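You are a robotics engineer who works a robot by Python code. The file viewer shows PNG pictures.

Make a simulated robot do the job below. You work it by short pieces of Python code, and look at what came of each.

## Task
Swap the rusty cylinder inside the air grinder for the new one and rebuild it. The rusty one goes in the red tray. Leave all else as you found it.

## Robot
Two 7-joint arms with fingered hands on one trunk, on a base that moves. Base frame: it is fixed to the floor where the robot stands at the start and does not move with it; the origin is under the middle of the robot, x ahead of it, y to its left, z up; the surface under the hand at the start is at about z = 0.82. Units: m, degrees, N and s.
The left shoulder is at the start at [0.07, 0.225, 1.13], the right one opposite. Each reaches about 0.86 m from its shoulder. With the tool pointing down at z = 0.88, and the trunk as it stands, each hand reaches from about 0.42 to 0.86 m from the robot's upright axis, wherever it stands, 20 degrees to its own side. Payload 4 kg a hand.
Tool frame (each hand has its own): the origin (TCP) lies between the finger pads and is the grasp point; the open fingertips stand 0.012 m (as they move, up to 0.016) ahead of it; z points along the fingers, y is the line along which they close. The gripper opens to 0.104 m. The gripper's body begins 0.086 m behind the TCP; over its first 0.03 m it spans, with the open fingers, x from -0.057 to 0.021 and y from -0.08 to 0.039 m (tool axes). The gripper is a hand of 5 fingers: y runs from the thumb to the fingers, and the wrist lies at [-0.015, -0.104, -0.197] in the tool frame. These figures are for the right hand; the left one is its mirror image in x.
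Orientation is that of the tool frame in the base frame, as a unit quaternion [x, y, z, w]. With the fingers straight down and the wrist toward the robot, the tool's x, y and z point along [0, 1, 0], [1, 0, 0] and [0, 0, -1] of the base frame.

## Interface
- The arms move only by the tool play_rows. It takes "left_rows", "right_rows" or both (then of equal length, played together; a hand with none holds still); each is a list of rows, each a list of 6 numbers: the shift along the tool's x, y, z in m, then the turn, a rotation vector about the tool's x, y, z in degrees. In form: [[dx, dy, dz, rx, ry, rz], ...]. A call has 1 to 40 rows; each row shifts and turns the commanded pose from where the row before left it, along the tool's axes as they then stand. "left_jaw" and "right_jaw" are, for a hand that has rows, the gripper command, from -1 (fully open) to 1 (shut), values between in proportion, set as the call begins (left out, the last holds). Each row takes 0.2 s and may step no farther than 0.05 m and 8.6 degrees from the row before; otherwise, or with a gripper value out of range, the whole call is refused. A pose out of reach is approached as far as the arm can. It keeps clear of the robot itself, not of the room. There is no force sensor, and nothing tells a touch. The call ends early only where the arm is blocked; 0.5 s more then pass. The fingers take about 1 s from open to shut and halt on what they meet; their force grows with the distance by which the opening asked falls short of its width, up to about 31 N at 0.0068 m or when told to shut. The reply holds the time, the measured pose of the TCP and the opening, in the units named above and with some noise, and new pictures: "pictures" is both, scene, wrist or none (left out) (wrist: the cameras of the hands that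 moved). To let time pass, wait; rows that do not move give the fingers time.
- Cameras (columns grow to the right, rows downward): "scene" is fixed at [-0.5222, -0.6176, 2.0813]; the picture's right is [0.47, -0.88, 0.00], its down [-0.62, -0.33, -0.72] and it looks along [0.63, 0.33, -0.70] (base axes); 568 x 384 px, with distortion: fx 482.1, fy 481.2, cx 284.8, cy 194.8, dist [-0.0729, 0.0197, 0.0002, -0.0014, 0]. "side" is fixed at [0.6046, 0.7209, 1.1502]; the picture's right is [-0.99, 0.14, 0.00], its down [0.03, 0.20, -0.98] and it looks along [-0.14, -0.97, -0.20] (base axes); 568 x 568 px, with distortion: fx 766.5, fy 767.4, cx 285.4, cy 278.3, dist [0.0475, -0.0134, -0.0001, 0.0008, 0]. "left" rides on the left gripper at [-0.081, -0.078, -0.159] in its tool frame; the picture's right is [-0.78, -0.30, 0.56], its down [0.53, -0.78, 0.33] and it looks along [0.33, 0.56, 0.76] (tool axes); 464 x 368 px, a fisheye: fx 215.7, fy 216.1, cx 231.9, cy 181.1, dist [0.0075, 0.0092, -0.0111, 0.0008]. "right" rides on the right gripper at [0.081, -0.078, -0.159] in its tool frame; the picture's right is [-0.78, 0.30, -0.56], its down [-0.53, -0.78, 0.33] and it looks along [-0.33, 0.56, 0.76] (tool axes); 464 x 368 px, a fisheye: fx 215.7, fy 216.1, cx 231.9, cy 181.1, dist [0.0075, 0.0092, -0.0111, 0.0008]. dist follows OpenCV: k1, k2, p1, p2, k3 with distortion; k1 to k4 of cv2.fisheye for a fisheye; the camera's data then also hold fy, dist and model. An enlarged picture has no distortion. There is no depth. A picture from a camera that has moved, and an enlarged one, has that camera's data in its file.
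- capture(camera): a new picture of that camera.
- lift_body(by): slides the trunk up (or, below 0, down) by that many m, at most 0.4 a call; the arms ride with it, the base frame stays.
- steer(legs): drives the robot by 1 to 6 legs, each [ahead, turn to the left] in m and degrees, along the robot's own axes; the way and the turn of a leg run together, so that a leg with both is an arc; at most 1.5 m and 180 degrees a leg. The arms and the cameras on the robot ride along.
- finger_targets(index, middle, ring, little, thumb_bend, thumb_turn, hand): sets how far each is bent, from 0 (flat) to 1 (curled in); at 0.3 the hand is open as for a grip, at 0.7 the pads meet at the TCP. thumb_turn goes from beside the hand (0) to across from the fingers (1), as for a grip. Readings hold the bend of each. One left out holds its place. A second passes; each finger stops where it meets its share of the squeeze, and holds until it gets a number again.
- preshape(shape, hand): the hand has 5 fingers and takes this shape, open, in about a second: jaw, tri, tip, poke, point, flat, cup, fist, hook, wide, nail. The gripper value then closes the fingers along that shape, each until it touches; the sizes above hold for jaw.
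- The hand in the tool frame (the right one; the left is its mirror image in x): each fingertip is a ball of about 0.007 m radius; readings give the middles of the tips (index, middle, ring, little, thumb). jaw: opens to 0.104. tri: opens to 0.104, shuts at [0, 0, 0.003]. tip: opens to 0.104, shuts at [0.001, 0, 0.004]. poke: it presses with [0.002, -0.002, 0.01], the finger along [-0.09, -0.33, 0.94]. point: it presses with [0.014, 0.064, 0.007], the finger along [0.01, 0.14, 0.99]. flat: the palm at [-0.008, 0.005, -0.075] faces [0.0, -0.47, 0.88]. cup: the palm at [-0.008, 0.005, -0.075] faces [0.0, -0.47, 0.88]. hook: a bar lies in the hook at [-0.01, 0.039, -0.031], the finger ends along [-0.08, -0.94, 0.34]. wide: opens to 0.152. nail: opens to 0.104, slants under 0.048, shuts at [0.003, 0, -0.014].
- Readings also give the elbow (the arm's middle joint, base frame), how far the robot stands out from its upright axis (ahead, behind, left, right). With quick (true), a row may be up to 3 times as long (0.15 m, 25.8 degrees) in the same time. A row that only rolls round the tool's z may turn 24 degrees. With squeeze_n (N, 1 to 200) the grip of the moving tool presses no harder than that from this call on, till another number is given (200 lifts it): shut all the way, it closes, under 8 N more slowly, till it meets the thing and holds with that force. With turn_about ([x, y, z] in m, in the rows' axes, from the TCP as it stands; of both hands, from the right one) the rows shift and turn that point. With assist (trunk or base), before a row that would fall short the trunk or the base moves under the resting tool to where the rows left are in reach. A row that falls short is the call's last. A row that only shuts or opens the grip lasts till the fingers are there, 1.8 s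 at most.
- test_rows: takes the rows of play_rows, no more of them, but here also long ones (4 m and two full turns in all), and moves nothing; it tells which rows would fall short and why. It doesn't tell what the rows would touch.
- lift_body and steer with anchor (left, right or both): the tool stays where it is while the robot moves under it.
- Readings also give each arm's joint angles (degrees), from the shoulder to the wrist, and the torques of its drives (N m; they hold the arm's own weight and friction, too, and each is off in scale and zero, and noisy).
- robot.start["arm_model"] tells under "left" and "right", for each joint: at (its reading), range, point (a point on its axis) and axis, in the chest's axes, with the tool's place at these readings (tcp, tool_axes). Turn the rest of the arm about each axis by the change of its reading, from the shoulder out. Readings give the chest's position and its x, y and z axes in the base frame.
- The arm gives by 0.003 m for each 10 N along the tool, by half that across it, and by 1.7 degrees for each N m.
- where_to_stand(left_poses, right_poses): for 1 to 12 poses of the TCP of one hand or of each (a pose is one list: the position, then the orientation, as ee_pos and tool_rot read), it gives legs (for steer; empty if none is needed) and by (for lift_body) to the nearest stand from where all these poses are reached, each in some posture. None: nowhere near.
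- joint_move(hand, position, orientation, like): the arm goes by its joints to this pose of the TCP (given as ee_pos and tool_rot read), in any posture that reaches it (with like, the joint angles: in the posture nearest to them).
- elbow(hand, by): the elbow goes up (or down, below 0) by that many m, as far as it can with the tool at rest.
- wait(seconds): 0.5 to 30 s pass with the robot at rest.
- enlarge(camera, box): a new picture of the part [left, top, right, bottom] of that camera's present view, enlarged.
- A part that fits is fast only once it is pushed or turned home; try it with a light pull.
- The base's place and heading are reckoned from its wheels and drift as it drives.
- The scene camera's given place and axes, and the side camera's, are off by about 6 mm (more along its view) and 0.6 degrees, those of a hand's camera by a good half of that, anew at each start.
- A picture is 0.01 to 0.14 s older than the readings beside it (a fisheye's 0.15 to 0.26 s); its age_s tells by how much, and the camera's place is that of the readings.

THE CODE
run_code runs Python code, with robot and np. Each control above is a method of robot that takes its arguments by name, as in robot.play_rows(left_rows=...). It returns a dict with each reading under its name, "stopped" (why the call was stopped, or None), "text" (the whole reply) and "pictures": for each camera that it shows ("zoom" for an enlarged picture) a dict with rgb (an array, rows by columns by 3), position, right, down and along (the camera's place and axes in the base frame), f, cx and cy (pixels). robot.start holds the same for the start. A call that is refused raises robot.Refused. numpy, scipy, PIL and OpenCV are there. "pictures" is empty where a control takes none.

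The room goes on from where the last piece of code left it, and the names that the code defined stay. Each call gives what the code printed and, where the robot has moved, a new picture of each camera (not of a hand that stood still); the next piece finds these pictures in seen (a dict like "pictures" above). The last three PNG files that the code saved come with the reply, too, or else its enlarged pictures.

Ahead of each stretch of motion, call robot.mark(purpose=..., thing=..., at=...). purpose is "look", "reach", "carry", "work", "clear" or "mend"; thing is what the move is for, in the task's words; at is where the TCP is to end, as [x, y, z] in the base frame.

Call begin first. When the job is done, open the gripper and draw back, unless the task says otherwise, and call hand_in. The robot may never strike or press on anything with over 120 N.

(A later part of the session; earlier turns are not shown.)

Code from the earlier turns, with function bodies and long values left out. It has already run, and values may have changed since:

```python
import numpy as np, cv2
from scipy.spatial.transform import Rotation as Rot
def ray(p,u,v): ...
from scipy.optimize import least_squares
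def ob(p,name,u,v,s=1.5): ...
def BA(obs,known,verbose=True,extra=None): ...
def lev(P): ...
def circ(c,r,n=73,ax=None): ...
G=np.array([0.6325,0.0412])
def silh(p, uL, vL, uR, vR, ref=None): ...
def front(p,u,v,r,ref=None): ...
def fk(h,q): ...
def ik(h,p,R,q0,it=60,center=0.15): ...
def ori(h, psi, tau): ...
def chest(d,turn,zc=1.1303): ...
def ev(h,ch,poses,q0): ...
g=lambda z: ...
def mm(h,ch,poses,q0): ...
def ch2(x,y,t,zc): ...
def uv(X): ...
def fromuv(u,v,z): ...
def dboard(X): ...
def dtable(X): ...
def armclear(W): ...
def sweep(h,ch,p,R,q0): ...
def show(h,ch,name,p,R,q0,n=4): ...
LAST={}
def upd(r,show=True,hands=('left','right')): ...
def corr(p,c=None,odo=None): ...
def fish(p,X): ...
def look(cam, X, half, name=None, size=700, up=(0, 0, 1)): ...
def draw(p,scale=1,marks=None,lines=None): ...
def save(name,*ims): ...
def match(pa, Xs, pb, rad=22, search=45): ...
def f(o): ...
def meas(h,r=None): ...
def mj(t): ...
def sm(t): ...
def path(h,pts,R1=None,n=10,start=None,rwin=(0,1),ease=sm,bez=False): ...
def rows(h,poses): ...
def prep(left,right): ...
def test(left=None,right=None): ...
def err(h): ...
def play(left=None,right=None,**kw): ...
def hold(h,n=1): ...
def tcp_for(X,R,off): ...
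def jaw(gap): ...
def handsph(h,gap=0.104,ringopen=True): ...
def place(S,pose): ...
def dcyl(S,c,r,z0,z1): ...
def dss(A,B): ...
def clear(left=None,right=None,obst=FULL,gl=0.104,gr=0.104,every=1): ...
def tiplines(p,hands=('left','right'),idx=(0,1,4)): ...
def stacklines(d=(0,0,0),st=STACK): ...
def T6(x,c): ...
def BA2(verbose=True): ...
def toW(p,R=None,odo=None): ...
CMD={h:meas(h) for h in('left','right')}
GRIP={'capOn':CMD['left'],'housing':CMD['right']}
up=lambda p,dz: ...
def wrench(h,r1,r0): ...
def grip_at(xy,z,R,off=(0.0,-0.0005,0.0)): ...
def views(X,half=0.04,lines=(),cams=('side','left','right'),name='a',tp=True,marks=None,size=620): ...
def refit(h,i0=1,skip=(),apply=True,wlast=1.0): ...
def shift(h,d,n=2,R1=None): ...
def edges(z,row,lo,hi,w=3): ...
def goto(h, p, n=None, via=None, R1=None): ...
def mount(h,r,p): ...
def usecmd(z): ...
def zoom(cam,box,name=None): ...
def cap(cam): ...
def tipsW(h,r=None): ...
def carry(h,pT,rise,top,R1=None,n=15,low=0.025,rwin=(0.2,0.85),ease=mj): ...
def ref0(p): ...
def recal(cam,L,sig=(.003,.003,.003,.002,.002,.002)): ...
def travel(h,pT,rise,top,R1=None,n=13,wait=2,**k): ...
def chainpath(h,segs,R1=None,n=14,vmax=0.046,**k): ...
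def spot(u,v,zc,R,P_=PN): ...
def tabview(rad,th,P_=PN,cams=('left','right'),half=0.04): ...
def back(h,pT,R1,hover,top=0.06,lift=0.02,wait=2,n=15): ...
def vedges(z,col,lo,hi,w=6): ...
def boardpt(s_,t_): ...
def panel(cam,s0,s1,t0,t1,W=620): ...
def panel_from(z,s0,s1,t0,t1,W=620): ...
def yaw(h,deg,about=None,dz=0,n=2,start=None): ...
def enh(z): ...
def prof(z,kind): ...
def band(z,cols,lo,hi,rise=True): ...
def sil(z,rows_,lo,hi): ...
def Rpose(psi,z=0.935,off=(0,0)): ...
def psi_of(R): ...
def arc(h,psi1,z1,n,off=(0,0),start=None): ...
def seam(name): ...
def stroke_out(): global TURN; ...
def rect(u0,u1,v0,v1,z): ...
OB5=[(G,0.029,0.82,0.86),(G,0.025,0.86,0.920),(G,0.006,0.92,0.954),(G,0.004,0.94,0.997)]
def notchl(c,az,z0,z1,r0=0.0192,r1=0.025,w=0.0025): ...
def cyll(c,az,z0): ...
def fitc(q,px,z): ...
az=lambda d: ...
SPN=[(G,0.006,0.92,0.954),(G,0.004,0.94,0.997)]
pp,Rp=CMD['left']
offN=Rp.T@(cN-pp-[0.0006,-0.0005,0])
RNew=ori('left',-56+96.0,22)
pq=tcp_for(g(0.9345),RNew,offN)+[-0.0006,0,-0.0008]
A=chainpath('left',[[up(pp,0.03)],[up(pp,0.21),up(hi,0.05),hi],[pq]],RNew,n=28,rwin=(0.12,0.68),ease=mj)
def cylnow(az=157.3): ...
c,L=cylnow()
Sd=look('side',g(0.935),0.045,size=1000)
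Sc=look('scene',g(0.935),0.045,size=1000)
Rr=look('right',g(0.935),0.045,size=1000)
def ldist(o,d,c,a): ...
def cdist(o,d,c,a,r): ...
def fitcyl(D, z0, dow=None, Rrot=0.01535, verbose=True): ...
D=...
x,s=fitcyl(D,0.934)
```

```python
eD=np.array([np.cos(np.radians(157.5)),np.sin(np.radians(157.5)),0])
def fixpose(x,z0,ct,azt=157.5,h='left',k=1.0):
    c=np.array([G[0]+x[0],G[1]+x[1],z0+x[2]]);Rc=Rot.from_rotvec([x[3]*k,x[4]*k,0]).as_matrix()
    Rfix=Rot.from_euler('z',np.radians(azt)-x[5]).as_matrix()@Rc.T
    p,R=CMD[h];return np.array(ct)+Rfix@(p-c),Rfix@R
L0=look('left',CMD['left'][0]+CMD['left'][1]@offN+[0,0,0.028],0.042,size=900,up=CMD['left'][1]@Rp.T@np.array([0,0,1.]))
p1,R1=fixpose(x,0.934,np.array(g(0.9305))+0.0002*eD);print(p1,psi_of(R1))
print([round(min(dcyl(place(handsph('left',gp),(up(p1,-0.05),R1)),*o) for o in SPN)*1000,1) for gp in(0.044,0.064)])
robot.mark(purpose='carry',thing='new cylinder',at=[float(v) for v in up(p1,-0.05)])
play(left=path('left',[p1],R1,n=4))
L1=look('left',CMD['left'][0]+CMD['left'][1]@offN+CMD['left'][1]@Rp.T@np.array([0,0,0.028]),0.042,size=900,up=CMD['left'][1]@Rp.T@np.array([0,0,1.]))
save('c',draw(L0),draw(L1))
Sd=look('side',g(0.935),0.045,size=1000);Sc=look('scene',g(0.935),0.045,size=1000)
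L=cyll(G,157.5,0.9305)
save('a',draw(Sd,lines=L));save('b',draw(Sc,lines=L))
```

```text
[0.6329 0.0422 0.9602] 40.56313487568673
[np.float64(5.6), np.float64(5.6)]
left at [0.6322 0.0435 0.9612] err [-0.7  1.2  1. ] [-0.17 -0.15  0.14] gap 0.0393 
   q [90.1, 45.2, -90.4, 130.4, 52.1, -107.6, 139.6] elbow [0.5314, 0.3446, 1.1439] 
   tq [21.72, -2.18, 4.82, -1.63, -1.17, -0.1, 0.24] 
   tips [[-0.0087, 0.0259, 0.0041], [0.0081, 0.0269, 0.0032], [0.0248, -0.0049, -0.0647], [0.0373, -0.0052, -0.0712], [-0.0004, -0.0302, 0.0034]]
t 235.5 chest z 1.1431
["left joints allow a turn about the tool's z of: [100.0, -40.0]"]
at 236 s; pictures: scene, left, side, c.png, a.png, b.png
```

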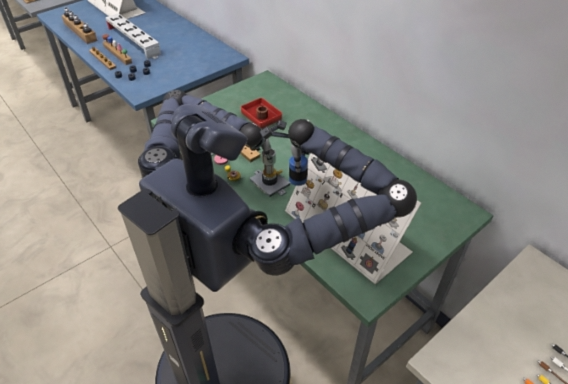

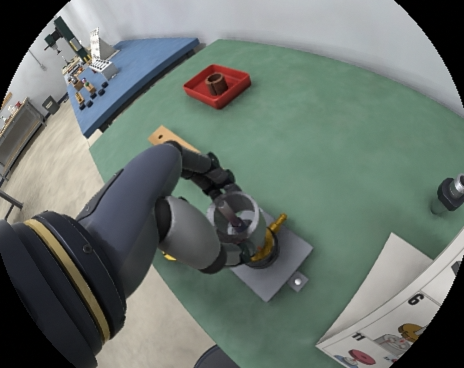

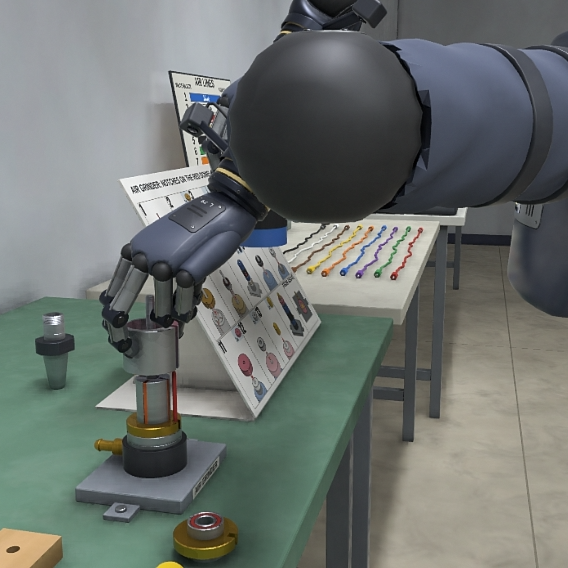

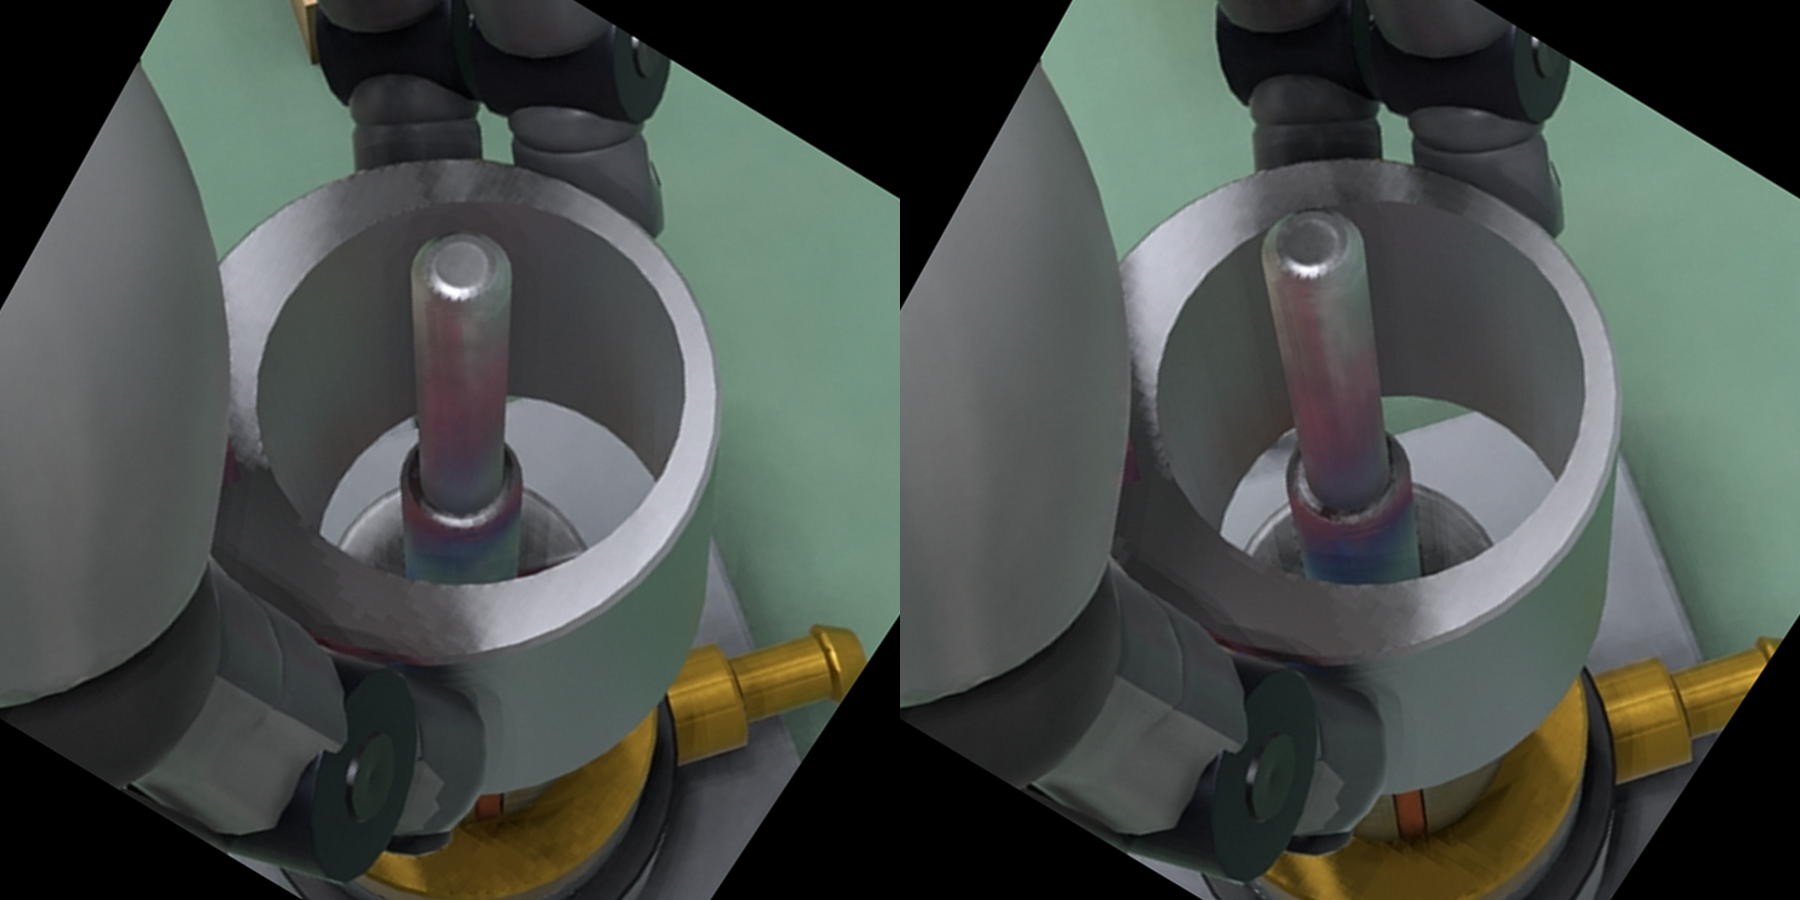

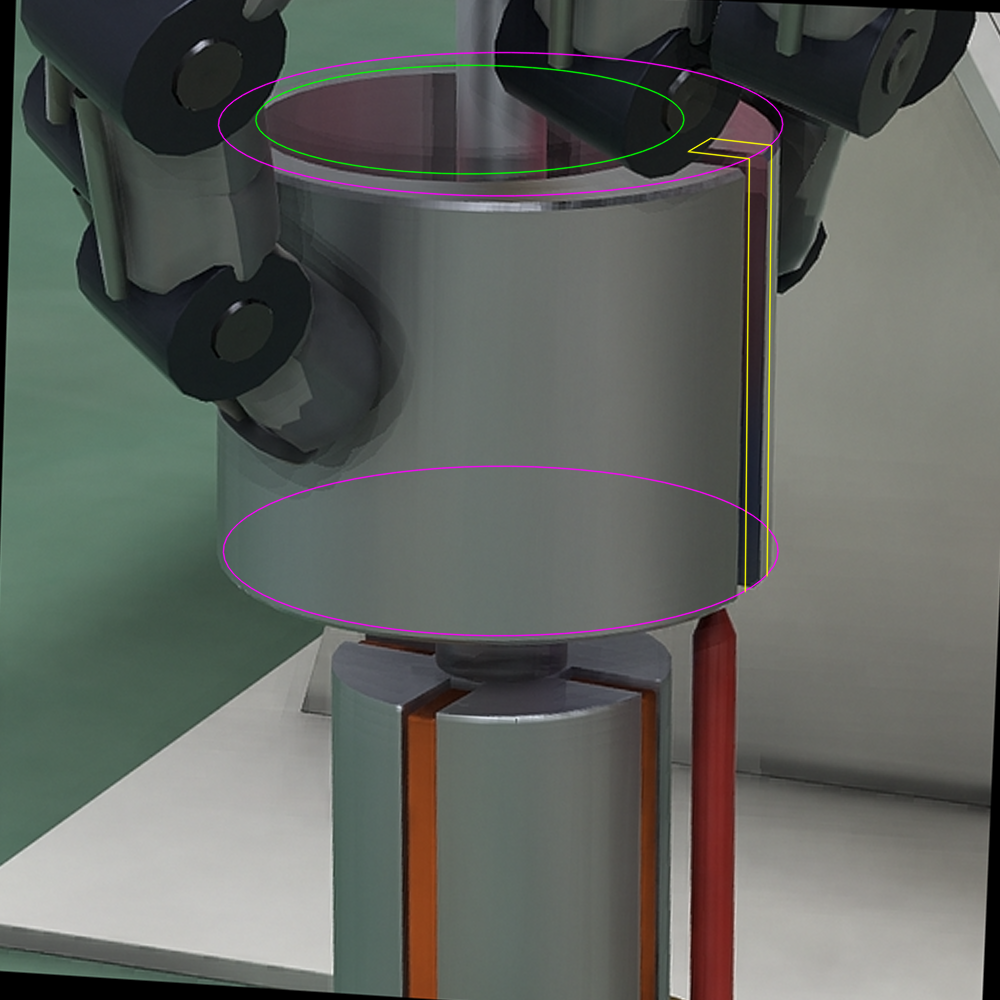

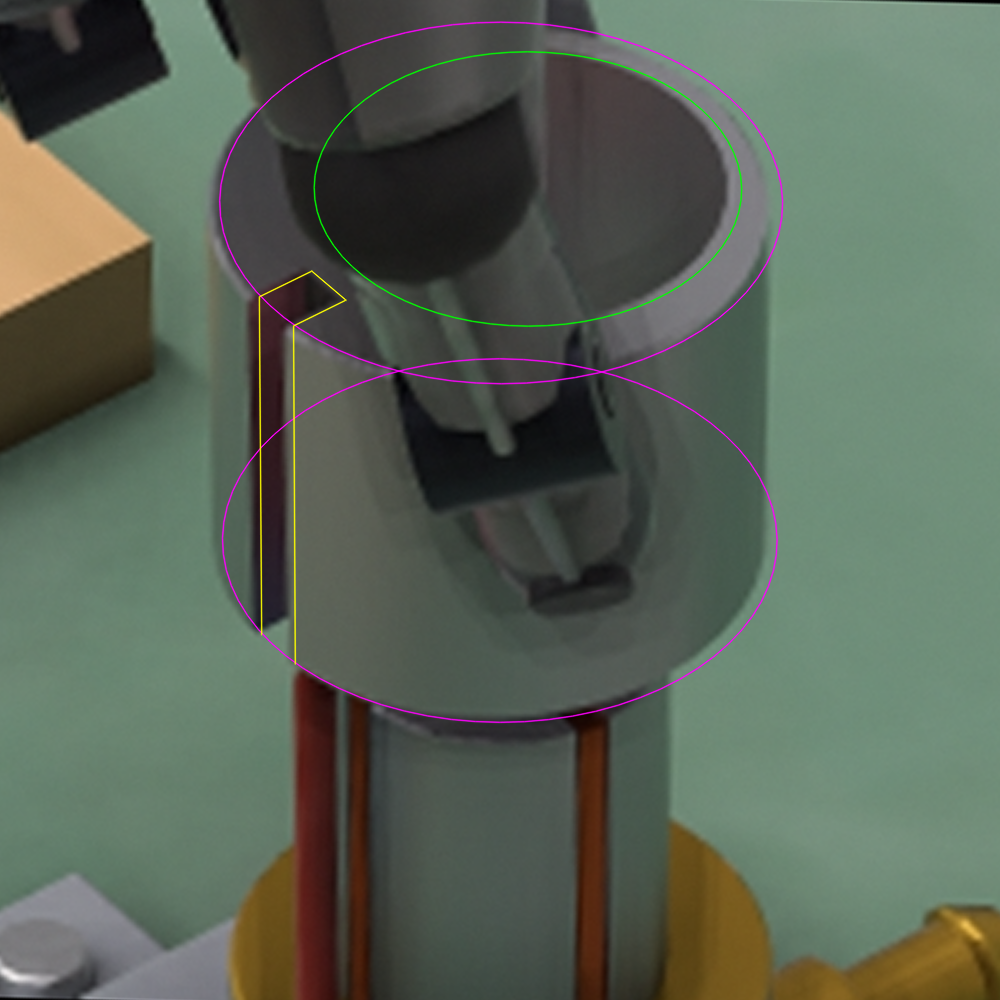

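```python
REFs={'rot':[(332,700),(333,950),(672,690),(670,950)],'dow':[(693,650),(737,650),(691,980),(734,980)],'rtop':[(520,724),(450,718),(620,707)]}
REFc={'rot':[(668,700),(666,950)],'pl':[(229,985),(772,975)],'dow':[(294,700),(336,700),(297,950),(339,950)],'rtop':[(500,743),(420,731)]}
D=[(Sd,dict(REFs,**{'sil':[(218,420),(217,540),(779,150),(778,280),(773,550)],'bot':[(260,599),(350,630),(500,641),(620,630),(700,612)],'top':[(400,206),(500,211),(650,198)],'n-':[(743,175),(737,597)],'n+':[(766,165),(760,580)]})),
(Sc,dict(REFc,**{'sil':[(208,230),(211,530),(770,230),(766,540)],'bot':[(400,711),(490,722),(600,703),(700,652)],'n-':[(250,305),(253,628)],'n+':[(284,335),(290,660)]}))]
_f=fitcyl
x,s=fitcyl(D,0.9305);print(np.round(s.fun,2))
```

```text
bottom off mm [0.46 1.31] z 0.9306 tilt 0.28 toward 138.6 notch 157.5
dowel [-19.45   7.89] r 21.0 az 157.9 cam [-0.06 -0.31 -0.1  -0.42] rms 0.147 max 0.41
[-0.03  0.04  0.15  0.13  0.06  0.03  0.02  0.04  0.3   0.04  0.14 -0.15  0.02 -0.01  0.07 -0.03  0.21  0.04  0.17  0.35  0.29  0.17  0.2   0.04 -0.07 -0.11 -0.1  -0.12 -0.   -0.02 -0.08  0.   -0.21
  0.12  0.06 -0.12 -0.1   0.08  0.29  0.16  0.05  0.19 -0.05 -0.14  0.3   0.41  0.06  0.13  0.13  0.02 -0.02  0.18 -0.   -0.02]
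at 236 s; pictures: none, as the robot has not moved
```

```python
r0=dict(LAST)
play(left=shift('left',[-0.0004,-0.0006,-0.0085],4))
Sd=look('side',g(0.935),0.045,size=1000);Sc=look('scene',g(0.935),0.045,size=1000)
L=cyll(G,157.5,0.9220)
save('a',draw(Sd,lines=L));save('b',draw(Sc,lines=L));print(wrench('left',LAST,r0))
```

```text
left at [0.6318 0.0418 0.9527] err [-0.8  0.1  1. ] [-0.1  -0.31  0.06] gap 0.0391 
   q [89.1, 44.9, -91.1, 130.4, 50.9, -107.3, 140.2] elbow [0.531, 0.3436, 1.139] 
   tq [20.78, -0.69, 4.63, -0.97, -1.28, -0.12, 0.21] 
   tips [[-0.0082, 0.0259, 0.0034], [0.0081, 0.0269, 0.0032], [0.0248, -0.0049, -0.0647], [0.0373, -0.0052, -0.0712], [0.0002, -0.0291, 0.0029]]
t 236.6 chest z 1.1431
["left joints allow a turn about the tool's z of: [100.0, -30.0]"]
(array([-1.4,  6.6, -1.6]), array([-1.16, -0.58, -0.92]))
at 237 s; pictures: scene, left, side, a.png, b.png
```

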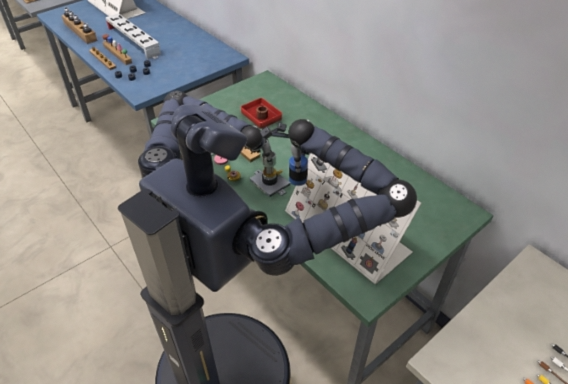

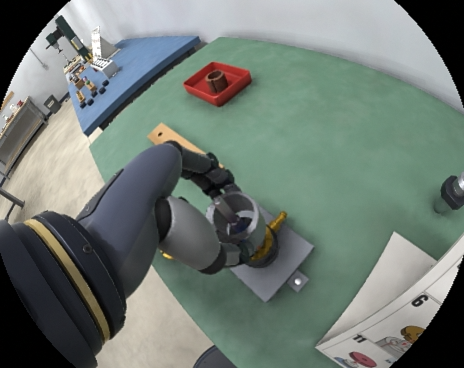

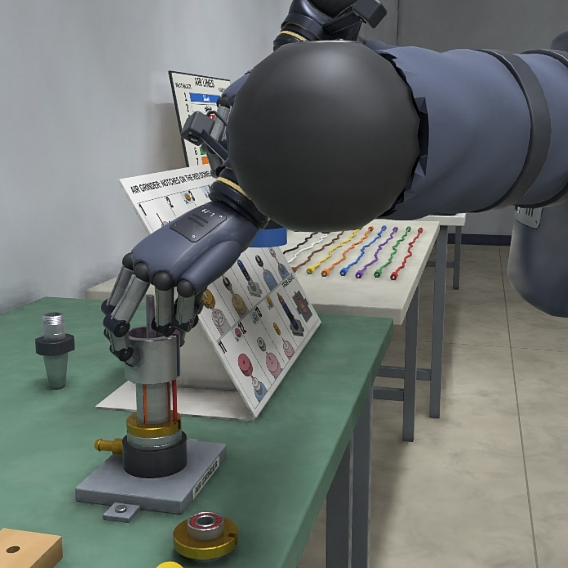

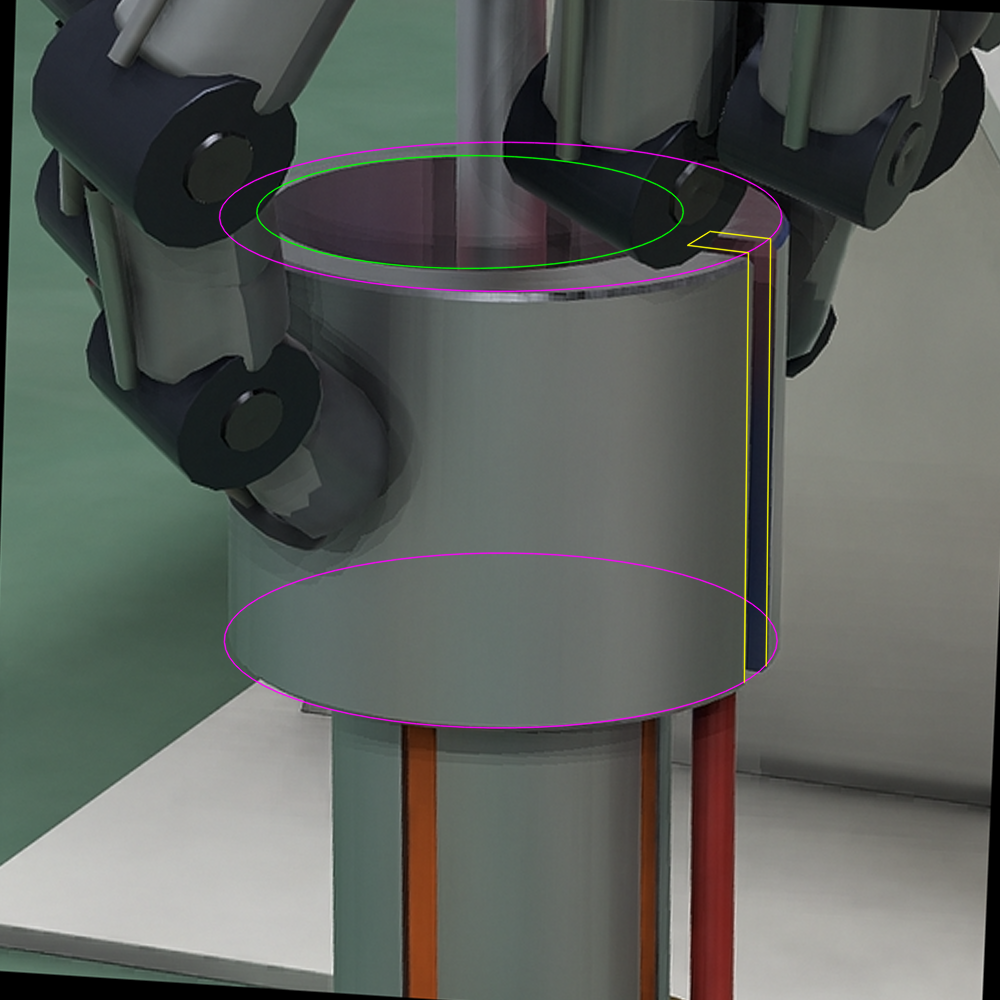

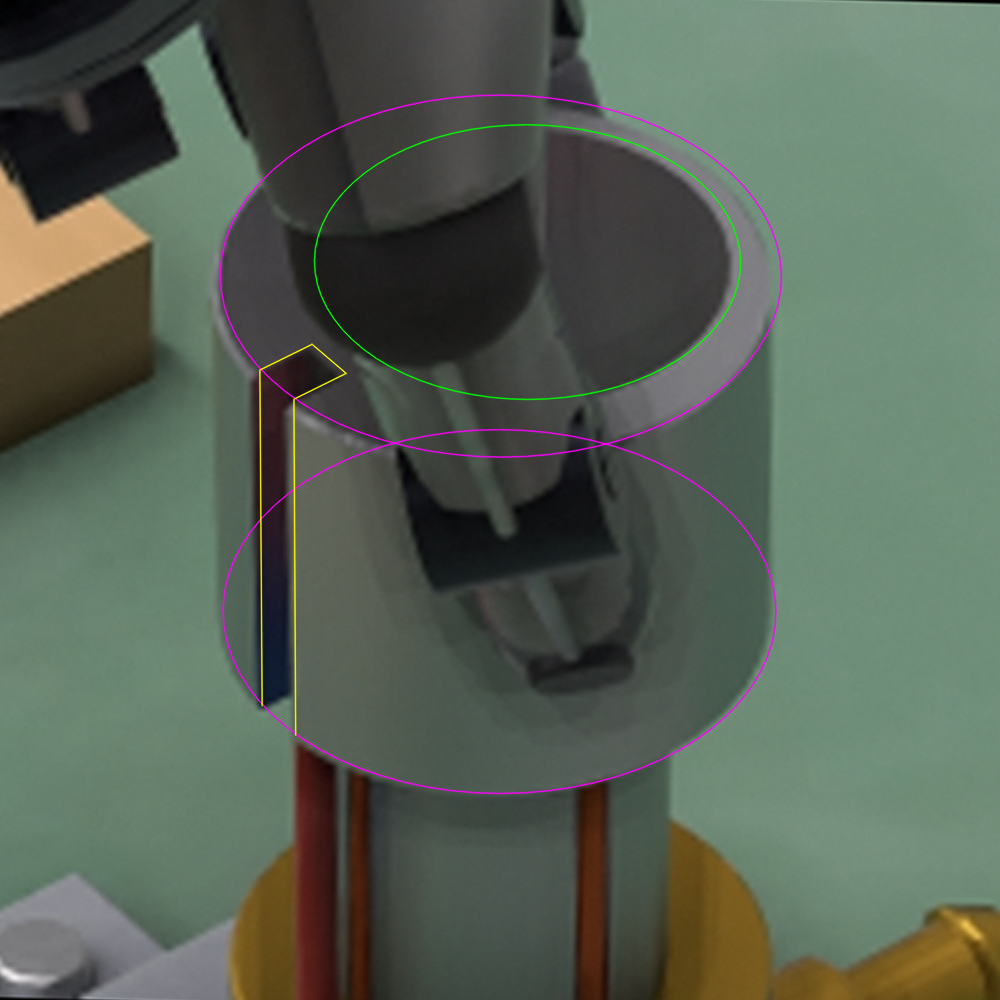

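```python
r0=dict(LAST)
play(left=shift('left',[0.0001,-0.0001,-0.016],6))
Sd=look('side',g(0.915),0.045,size=900);Sc=look('scene',g(0.915),0.045,size=900)
L=cyll(G,157.5,0.9060)+[circ(g(0.8805),0.025)]
save('a',draw(Sd,lines=L),draw(Sc,lines=L));print(wrench('left',LAST,r0))
```

```text
left at [0.6325 0.0423 0.9351] err [-0.1  0.8 -0.6] [-0.08 -0.18  0.3 ] gap 0.0391 
   q [87.1, 44.8, -92.4, 130.0, 48.3, -106.3, 140.9] elbow [0.5352, 0.3403, 1.1287] 
   tq [20.96, -0.64, 4.74, -0.53, -1.32, -0.02, 0.17] 
   tips [[-0.0082, 0.0259, 0.0034], [0.0081, 0.0269, 0.0032], [0.0248, -0.0049, -0.0647], [0.0373, -0.0052, -0.0712], [0.0002, -0.0291, 0.0029]]
t 238.0 chest z 1.1431
["left joints allow a turn about the tool's z of: [100.0, -40.0]"]
(array([-0.9,  1.2,  0.4]), array([-0.27, -0.15, -0.27]))
at 238 s; pictures: scene, left, side, a.png
```

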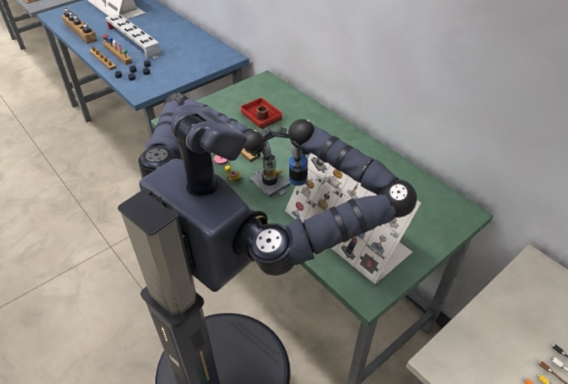

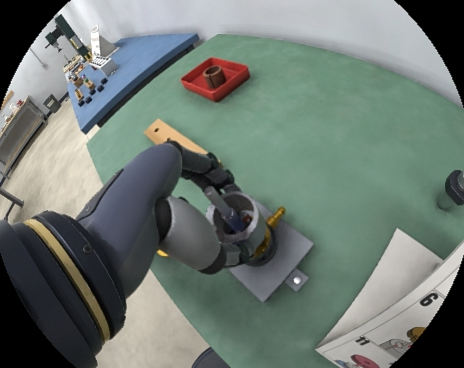

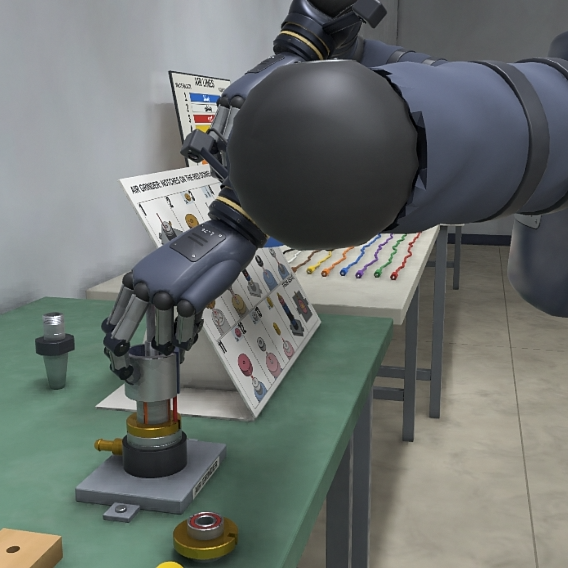

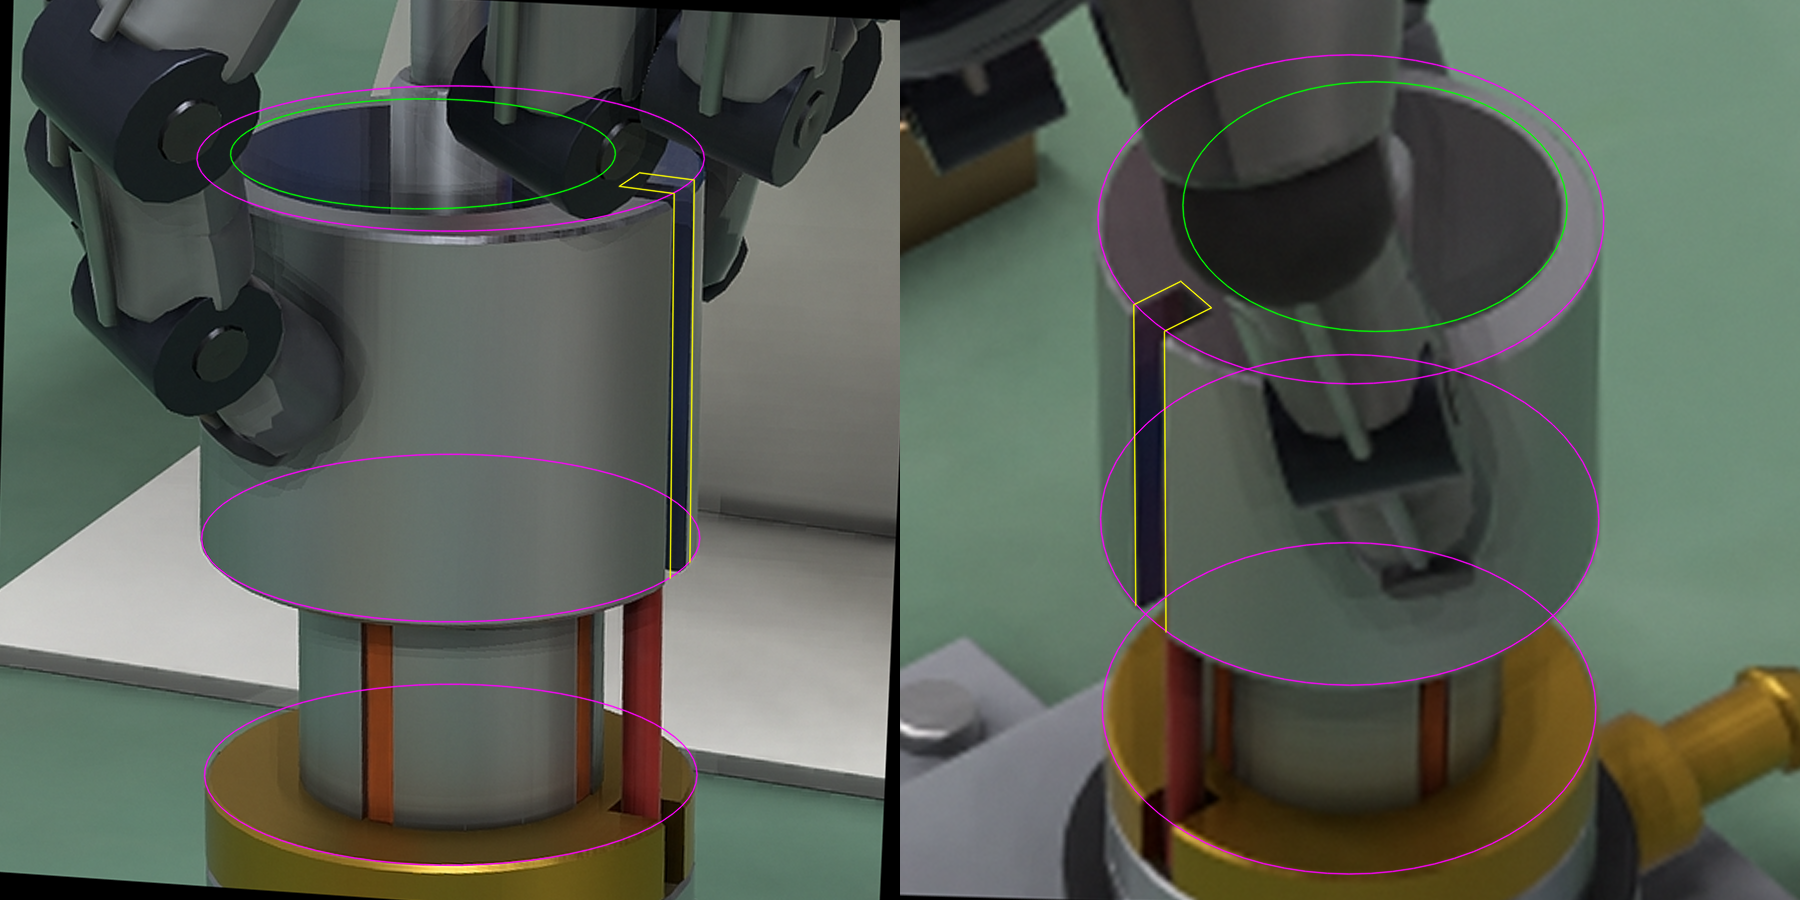

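```python
r0=dict(LAST)
play(left=path('left',[CMD['left'][0]+[0,0,-0.0256]],n=7,ease=mj))
Sd=look('side',g(0.900),0.045,size=900);Sc=look('scene',g(0.900),0.045,size=900)
L=cyll(G,157.5,0.8805)
save('a',draw(Sd,lines=L[1:]),draw(Sc,lines=L[1:]));print(wrench('left',LAST,r0))
views(g(0.92),0.07,[],cams=('left','right'),name='b',tp=False,size=700)
```

```text
left at [0.6331 0.0413 0.9107] err [ 0.5 -0.2  0.6] [-0.15 -0.16  0.03] gap 0.0392 
   q [84.6, 44.5, -95.4, 129.3, 44.3, -104.1, 142.4] elbow [0.5324, 0.3396, 1.1217] 
   tq [19.89, -0.3, 4.27, -0.71, -0.99, 0.03, 0.14] 
   tips [[-0.0088, 0.0261, 0.0044], [0.0088, 0.0273, 0.0041], [0.0248, -0.0049, -0.0647], [0.0373, -0.0052, -0.0712], [0.0002, -0.0291, 0.0029]]
t 239.9 chest z 1.1447
["left joints allow a turn about the tool's z of: [100.0, -40.0]"]
(array([ 0.4,  0.8, -1.7]), array([-0.15,  0.2 , -0.06]))
at 240 s; pictures: scene, left, side, a.png, b.png
```

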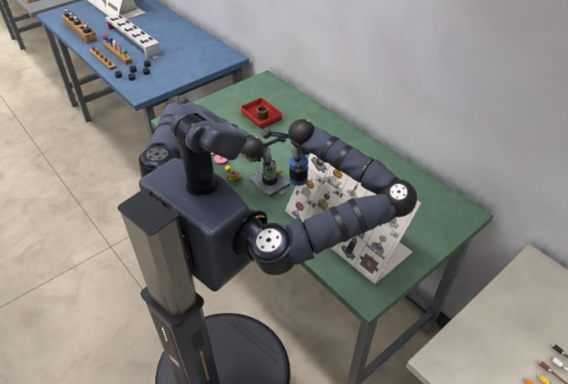

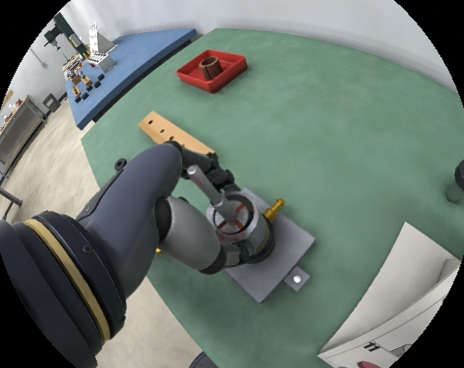

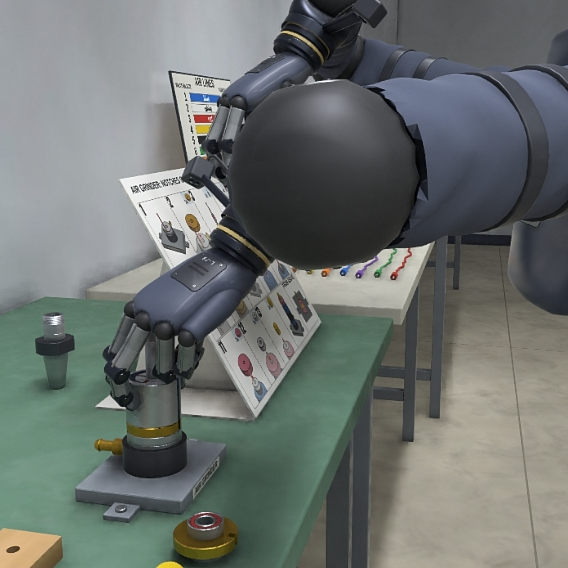

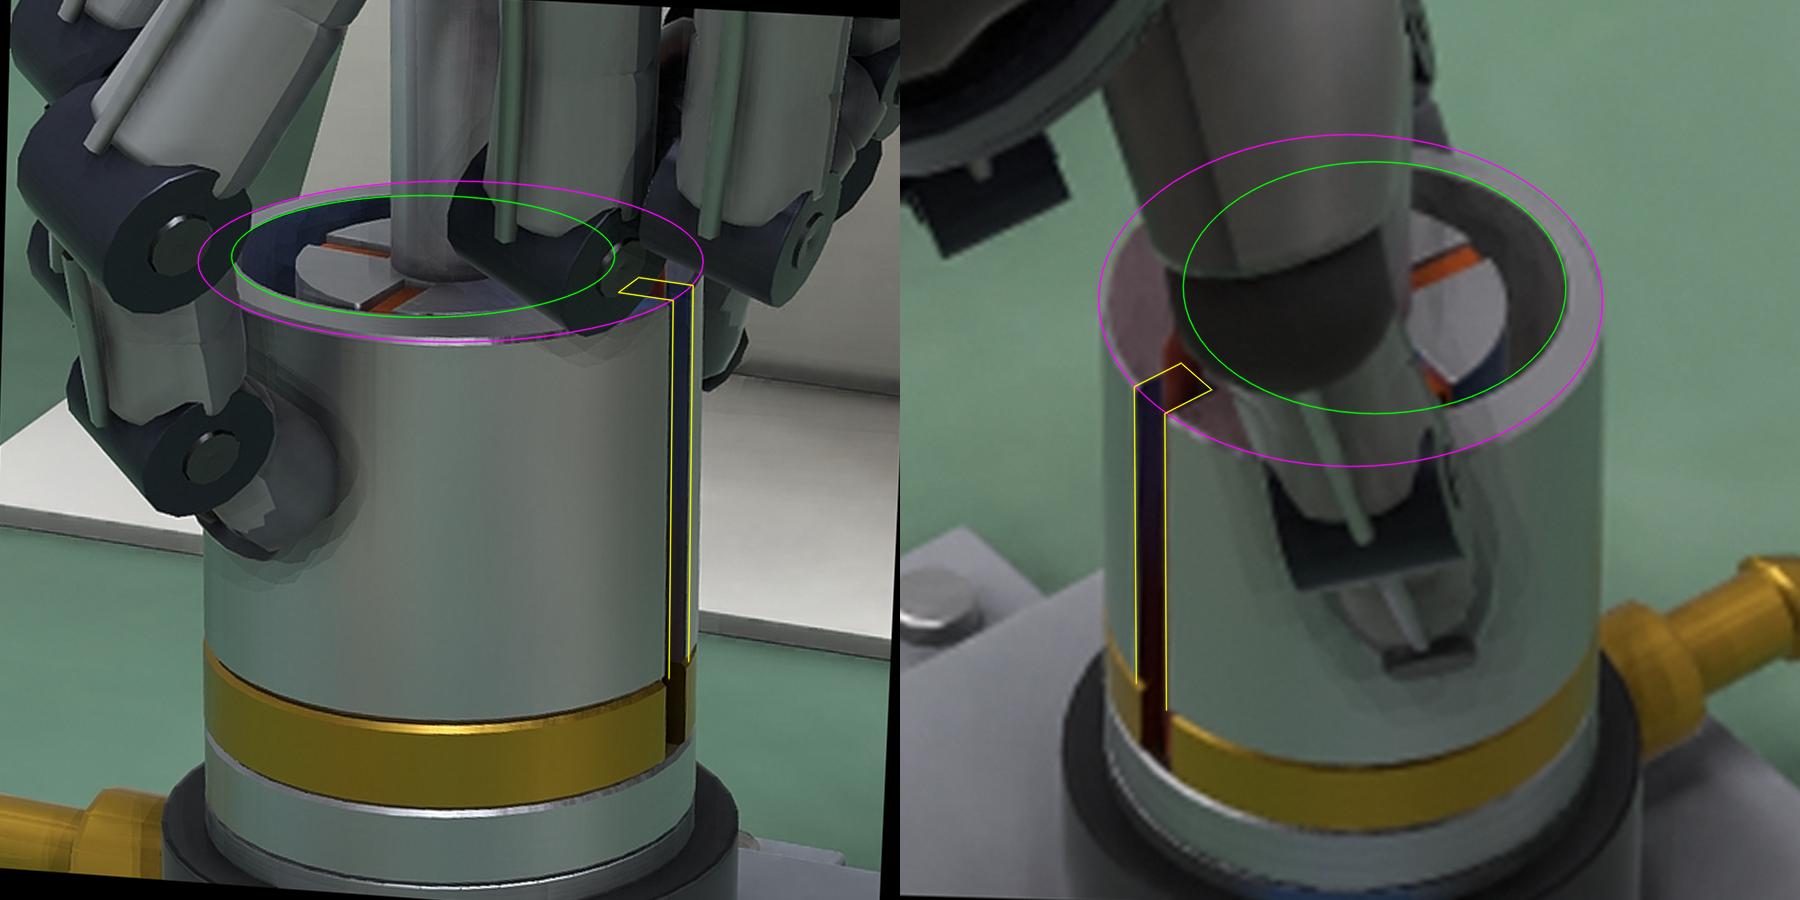

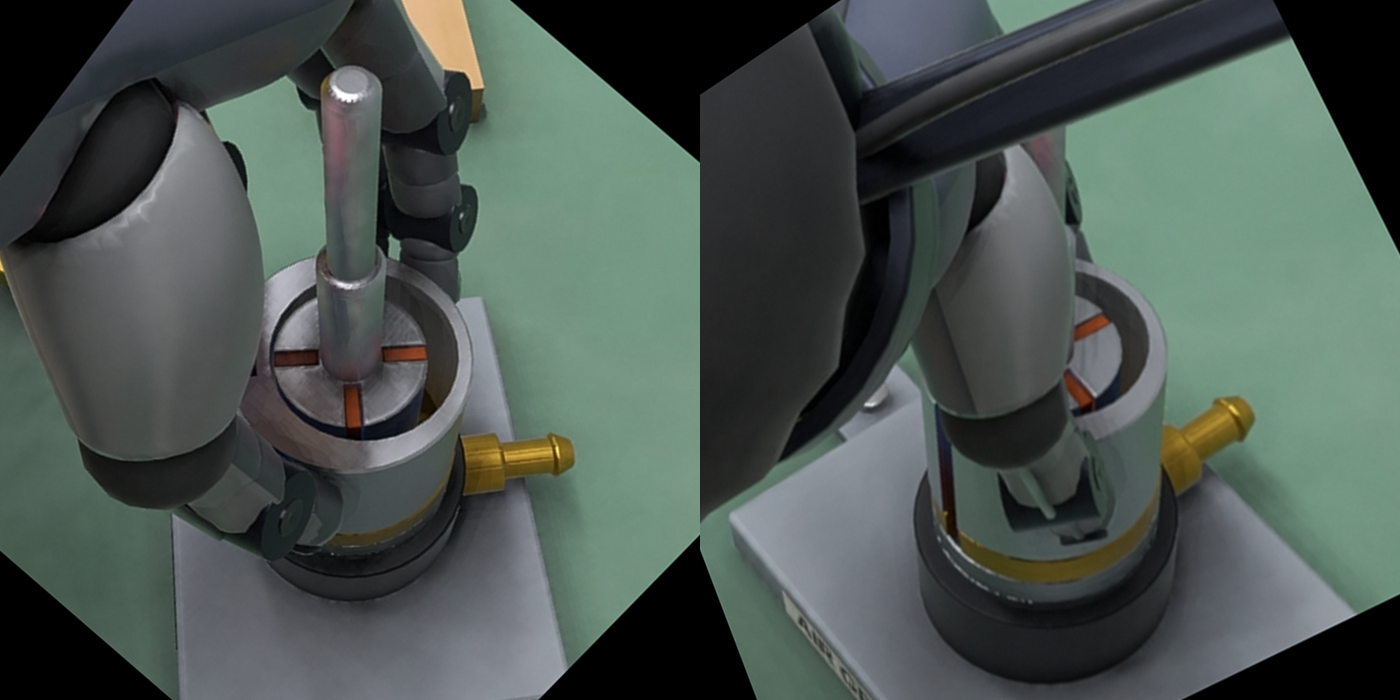

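```python
GRIP['N_on']=CMD['left']
p0,R0=CMD['left'];pP,RP=GRIP['P_table']
e130=np.array([np.cos(np.radians(130)),np.sin(np.radians(130)),0])
a=p0+0.035*e130+[0,0,0.012]
ps=chainpath('left',[[a],[a+0.04*e130+[0,0,0.014],up(pP,0.12),up(pP,0.035)],[pP]],RP,n=18,rwin=(0.22,0.85),ease=mj)
PLT=[(np.array([0.591,0.1735]),0.025,0.82,0.8385),(np.array([0.591,0.1735]),0.014,0.82,0.848),(fromuv(-0.08,0.16,0)[:2],0.011,0.82,0.839)]
clear(left=ps,obst=OB5,gl=0.064,gr=0.046,every=2)
print([round(min(dcyl(place(handsph('left',0.064),q),*o) for o in PLT)*1000) for q in ps])
test(left=ps)
Pc=np.array([0.591,0.1735,0.8382])
views(Pc,0.04,[circ(Pc,0.025),circ(up(Pc,0.009),0.014)]+notchl(Pc,157.5,0.8294,0.8382,r0=0.0187),cams=('side','scene'),tp=False,size=800)
```

```text
0 hands   55 | L [0.633 0.042 0.91 ] board   84 table   75 obst    4
 2 hands   55 | L [0.631 0.043 0.911] board   86 table   75 obst    5
 4 hands   57 | L [0.627 0.048 0.913] board   94 table   78 obst    7
 6 hands   63 | L [0.619 0.058 0.918] board  107 table   82 obst   10
 8 hands   75 | L [0.607 0.073 0.924] board  131 table   90 obst   17
10 hands  101 | L [0.597 0.095 0.932] board  165 table   99 obst   33
12 hands  142 | L [0.591 0.123 0.935] board  204 table  103 obst   51
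14 hands  190 | L [0.59  0.151 0.928] board  236 table   95 obst   67
16 hands  232 | L [0.59  0.168 0.905] board  239 table   73 obst   71
18 hands  261 | L [0.59  0.173 0.881] board  228 table   49 obst   60
20 hands  279 | L [0.59  0.173 0.861] board  218 table   30 obst   53
22 hands  289 | L [0.59  0.173 0.847] board  212 table   16 obst   51
24 hands  291 | L [0.59  0.173 0.84 ] board  212 table    9 obst   50
26 hands  292 | L [0.59  0.173 0.838] board  212 table    6 obst   50
27 hands  292 | L [0.59  0.173 0.838] board  212 table    6 obst   50
[88, 88, 87, 86, 84, 82, 81, 81, 81, 82, 84, 87, 85, 81, 73, 62, 51, 40, 31, 24, 17, 11, 8, 7, 7, 7, 6, 6]
left_rows 28 max step 0.0149 8.19
left hand would fall short: row 12, 13 (row 12: joint 4 at its end (1 is at the shoulder); short by 0.004 m and 2.0 degrees; another posture of the arm reaches the last pose; with assist the robot looks for a place from which the rows are in reach)
left fingertips at the last pose, as now bent (base frame): [[0.599, 0.151, 0.834], [0.614, 0.16, 0.834], [0.609, 0.196, 0.903], [0.619, 0.204, 0.909], [0.574, 0.202, 0.835]]
at 240 s; pictures: scene, side, a.png
```

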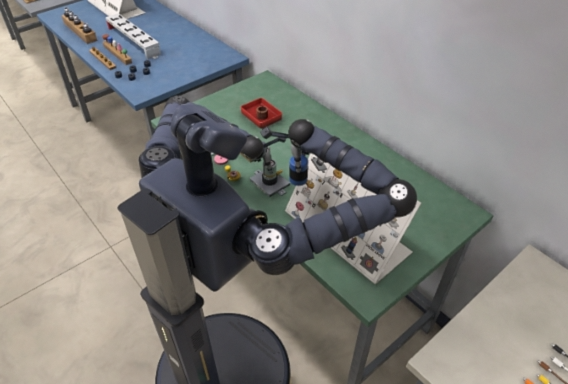

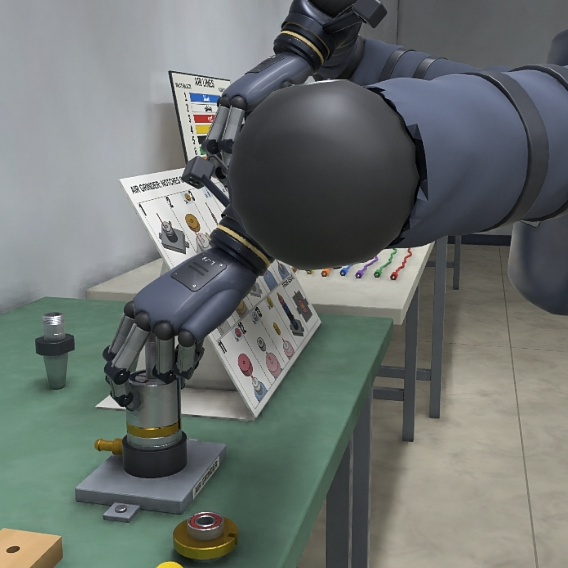

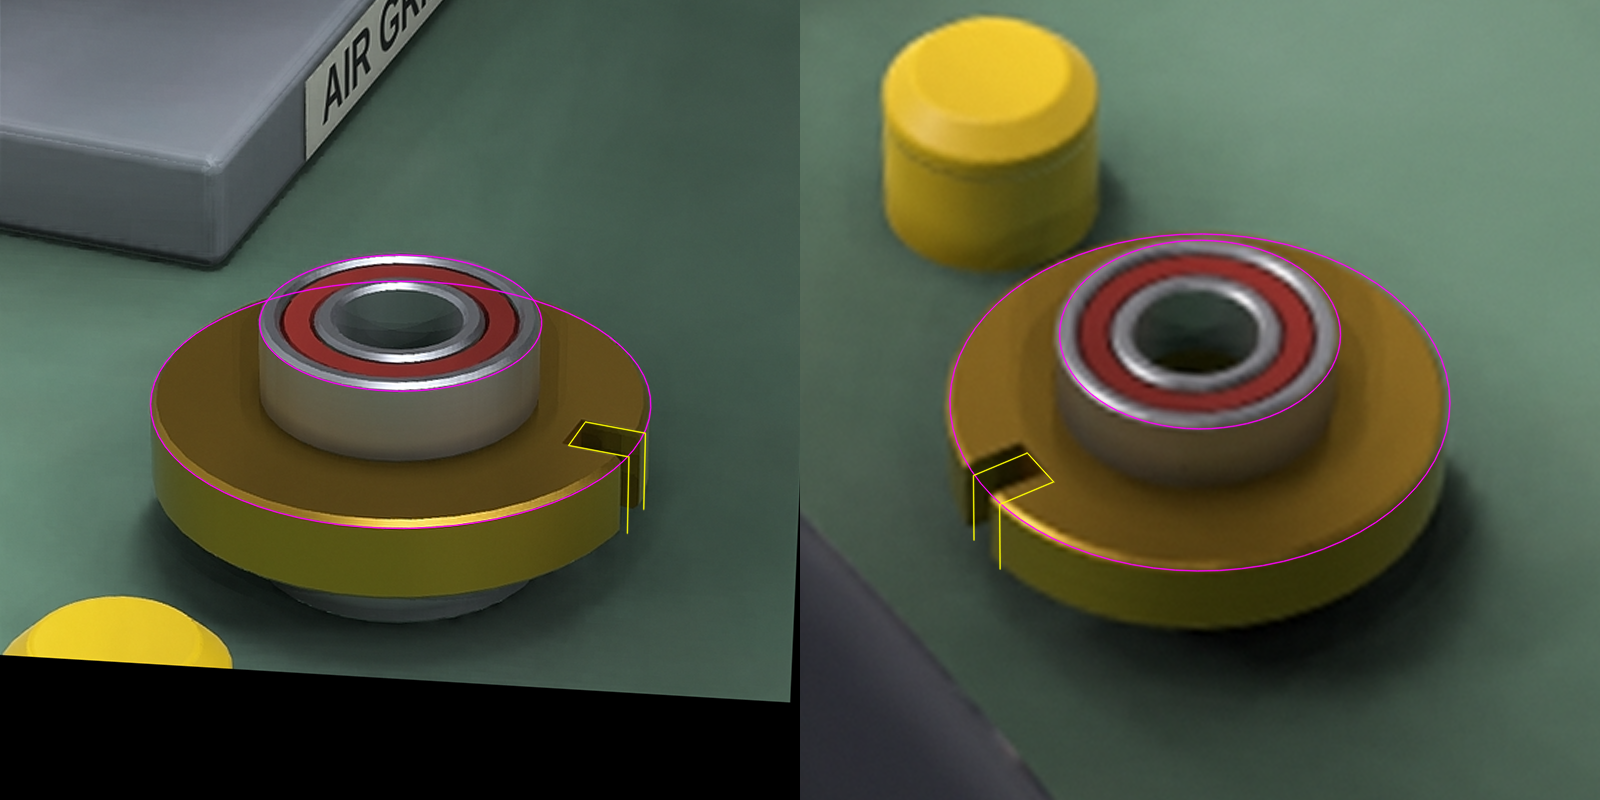

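```python
for azx,ox,rw in((112,0.02,(0.2,0.8)),(105,0.035,(0.2,0.8)),(110,0.05,(0.2,0.8))):
    ex=np.array([np.cos(np.radians(azx)),np.sin(np.radians(azx)),0])
    a=p0+0.03*ex+[0,0,0.004]
    ps=chainpath('left',[[a],[a+0.05*ex+[ox,0,0.004],up(pP,0.10),up(pP,0.035)],[pP]],RP,n=18,rwin=rw,ease=mj)
    print(azx,[round(min(dcyl(place(handsph('left',0.064),q),*o) for o in OB5)*1000) for q in ps[:14]],[round(min(dcyl(place(handsph('left',0.064),q),*o) for o in PLT)*1000) for q in ps[14:]])
    test(left=ps)
```

```text
112 [4, 4, 4, 4, 4, 4, 5, 7, 12, 18, 28, 39, 44, 50] [63, 58, 53, 46, 38, 31, 25, 18, 13, 9, 7, 7, 7, 6, 6, 6]
left_rows 30 max step 0.0127 8.03
every row is in reach
left fingertips at the last pose, as now bent (base frame): [[0.6, 0.151, 0.834], [0.614, 0.16, 0.834], [0.61, 0.196, 0.903], [0.619, 0.204, 0.909], [0.575, 0.202, 0.835]]
105 [4, 4, 4, 3, 3, 2, 2, 5, 7, 11, 21, 34, 50, 55] [61, 57, 52, 46, 39, 32, 25, 19, 13, 9, 7, 7, 7, 7, 6, 6]
left_rows 30 max step 0.013 8.03
every row is in reach
left fingertips at the last pose, as now bent (base frame): [[0.599, 0.151, 0.834], [0.614, 0.16, 0.834], [0.61, 0.196, 0.903], [0.619, 0.204, 0.909], [0.575, 0.202, 0.835]]
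110 [4, 4, 4, 4, 3, 3, 4, 7, 9, 11, 19, 32, 48, 55] [61, 57, 52, 46, 39, 32, 26, 19, 13, 10, 7, 7, 7, 7, 6, 6]
left_rows 30 max step 0.0132 8.03
every row is in reach
left fingertips at the last pose, as now bent (base frame): [[0.599, 0.151, 0.834], [0.614, 0.16, 0.834], [0.609, 0.196, 0.903], [0.619, 0.204, 0.909], [0.574, 0.202, 0.835]]
at 240 s; pictures: scene, side
```

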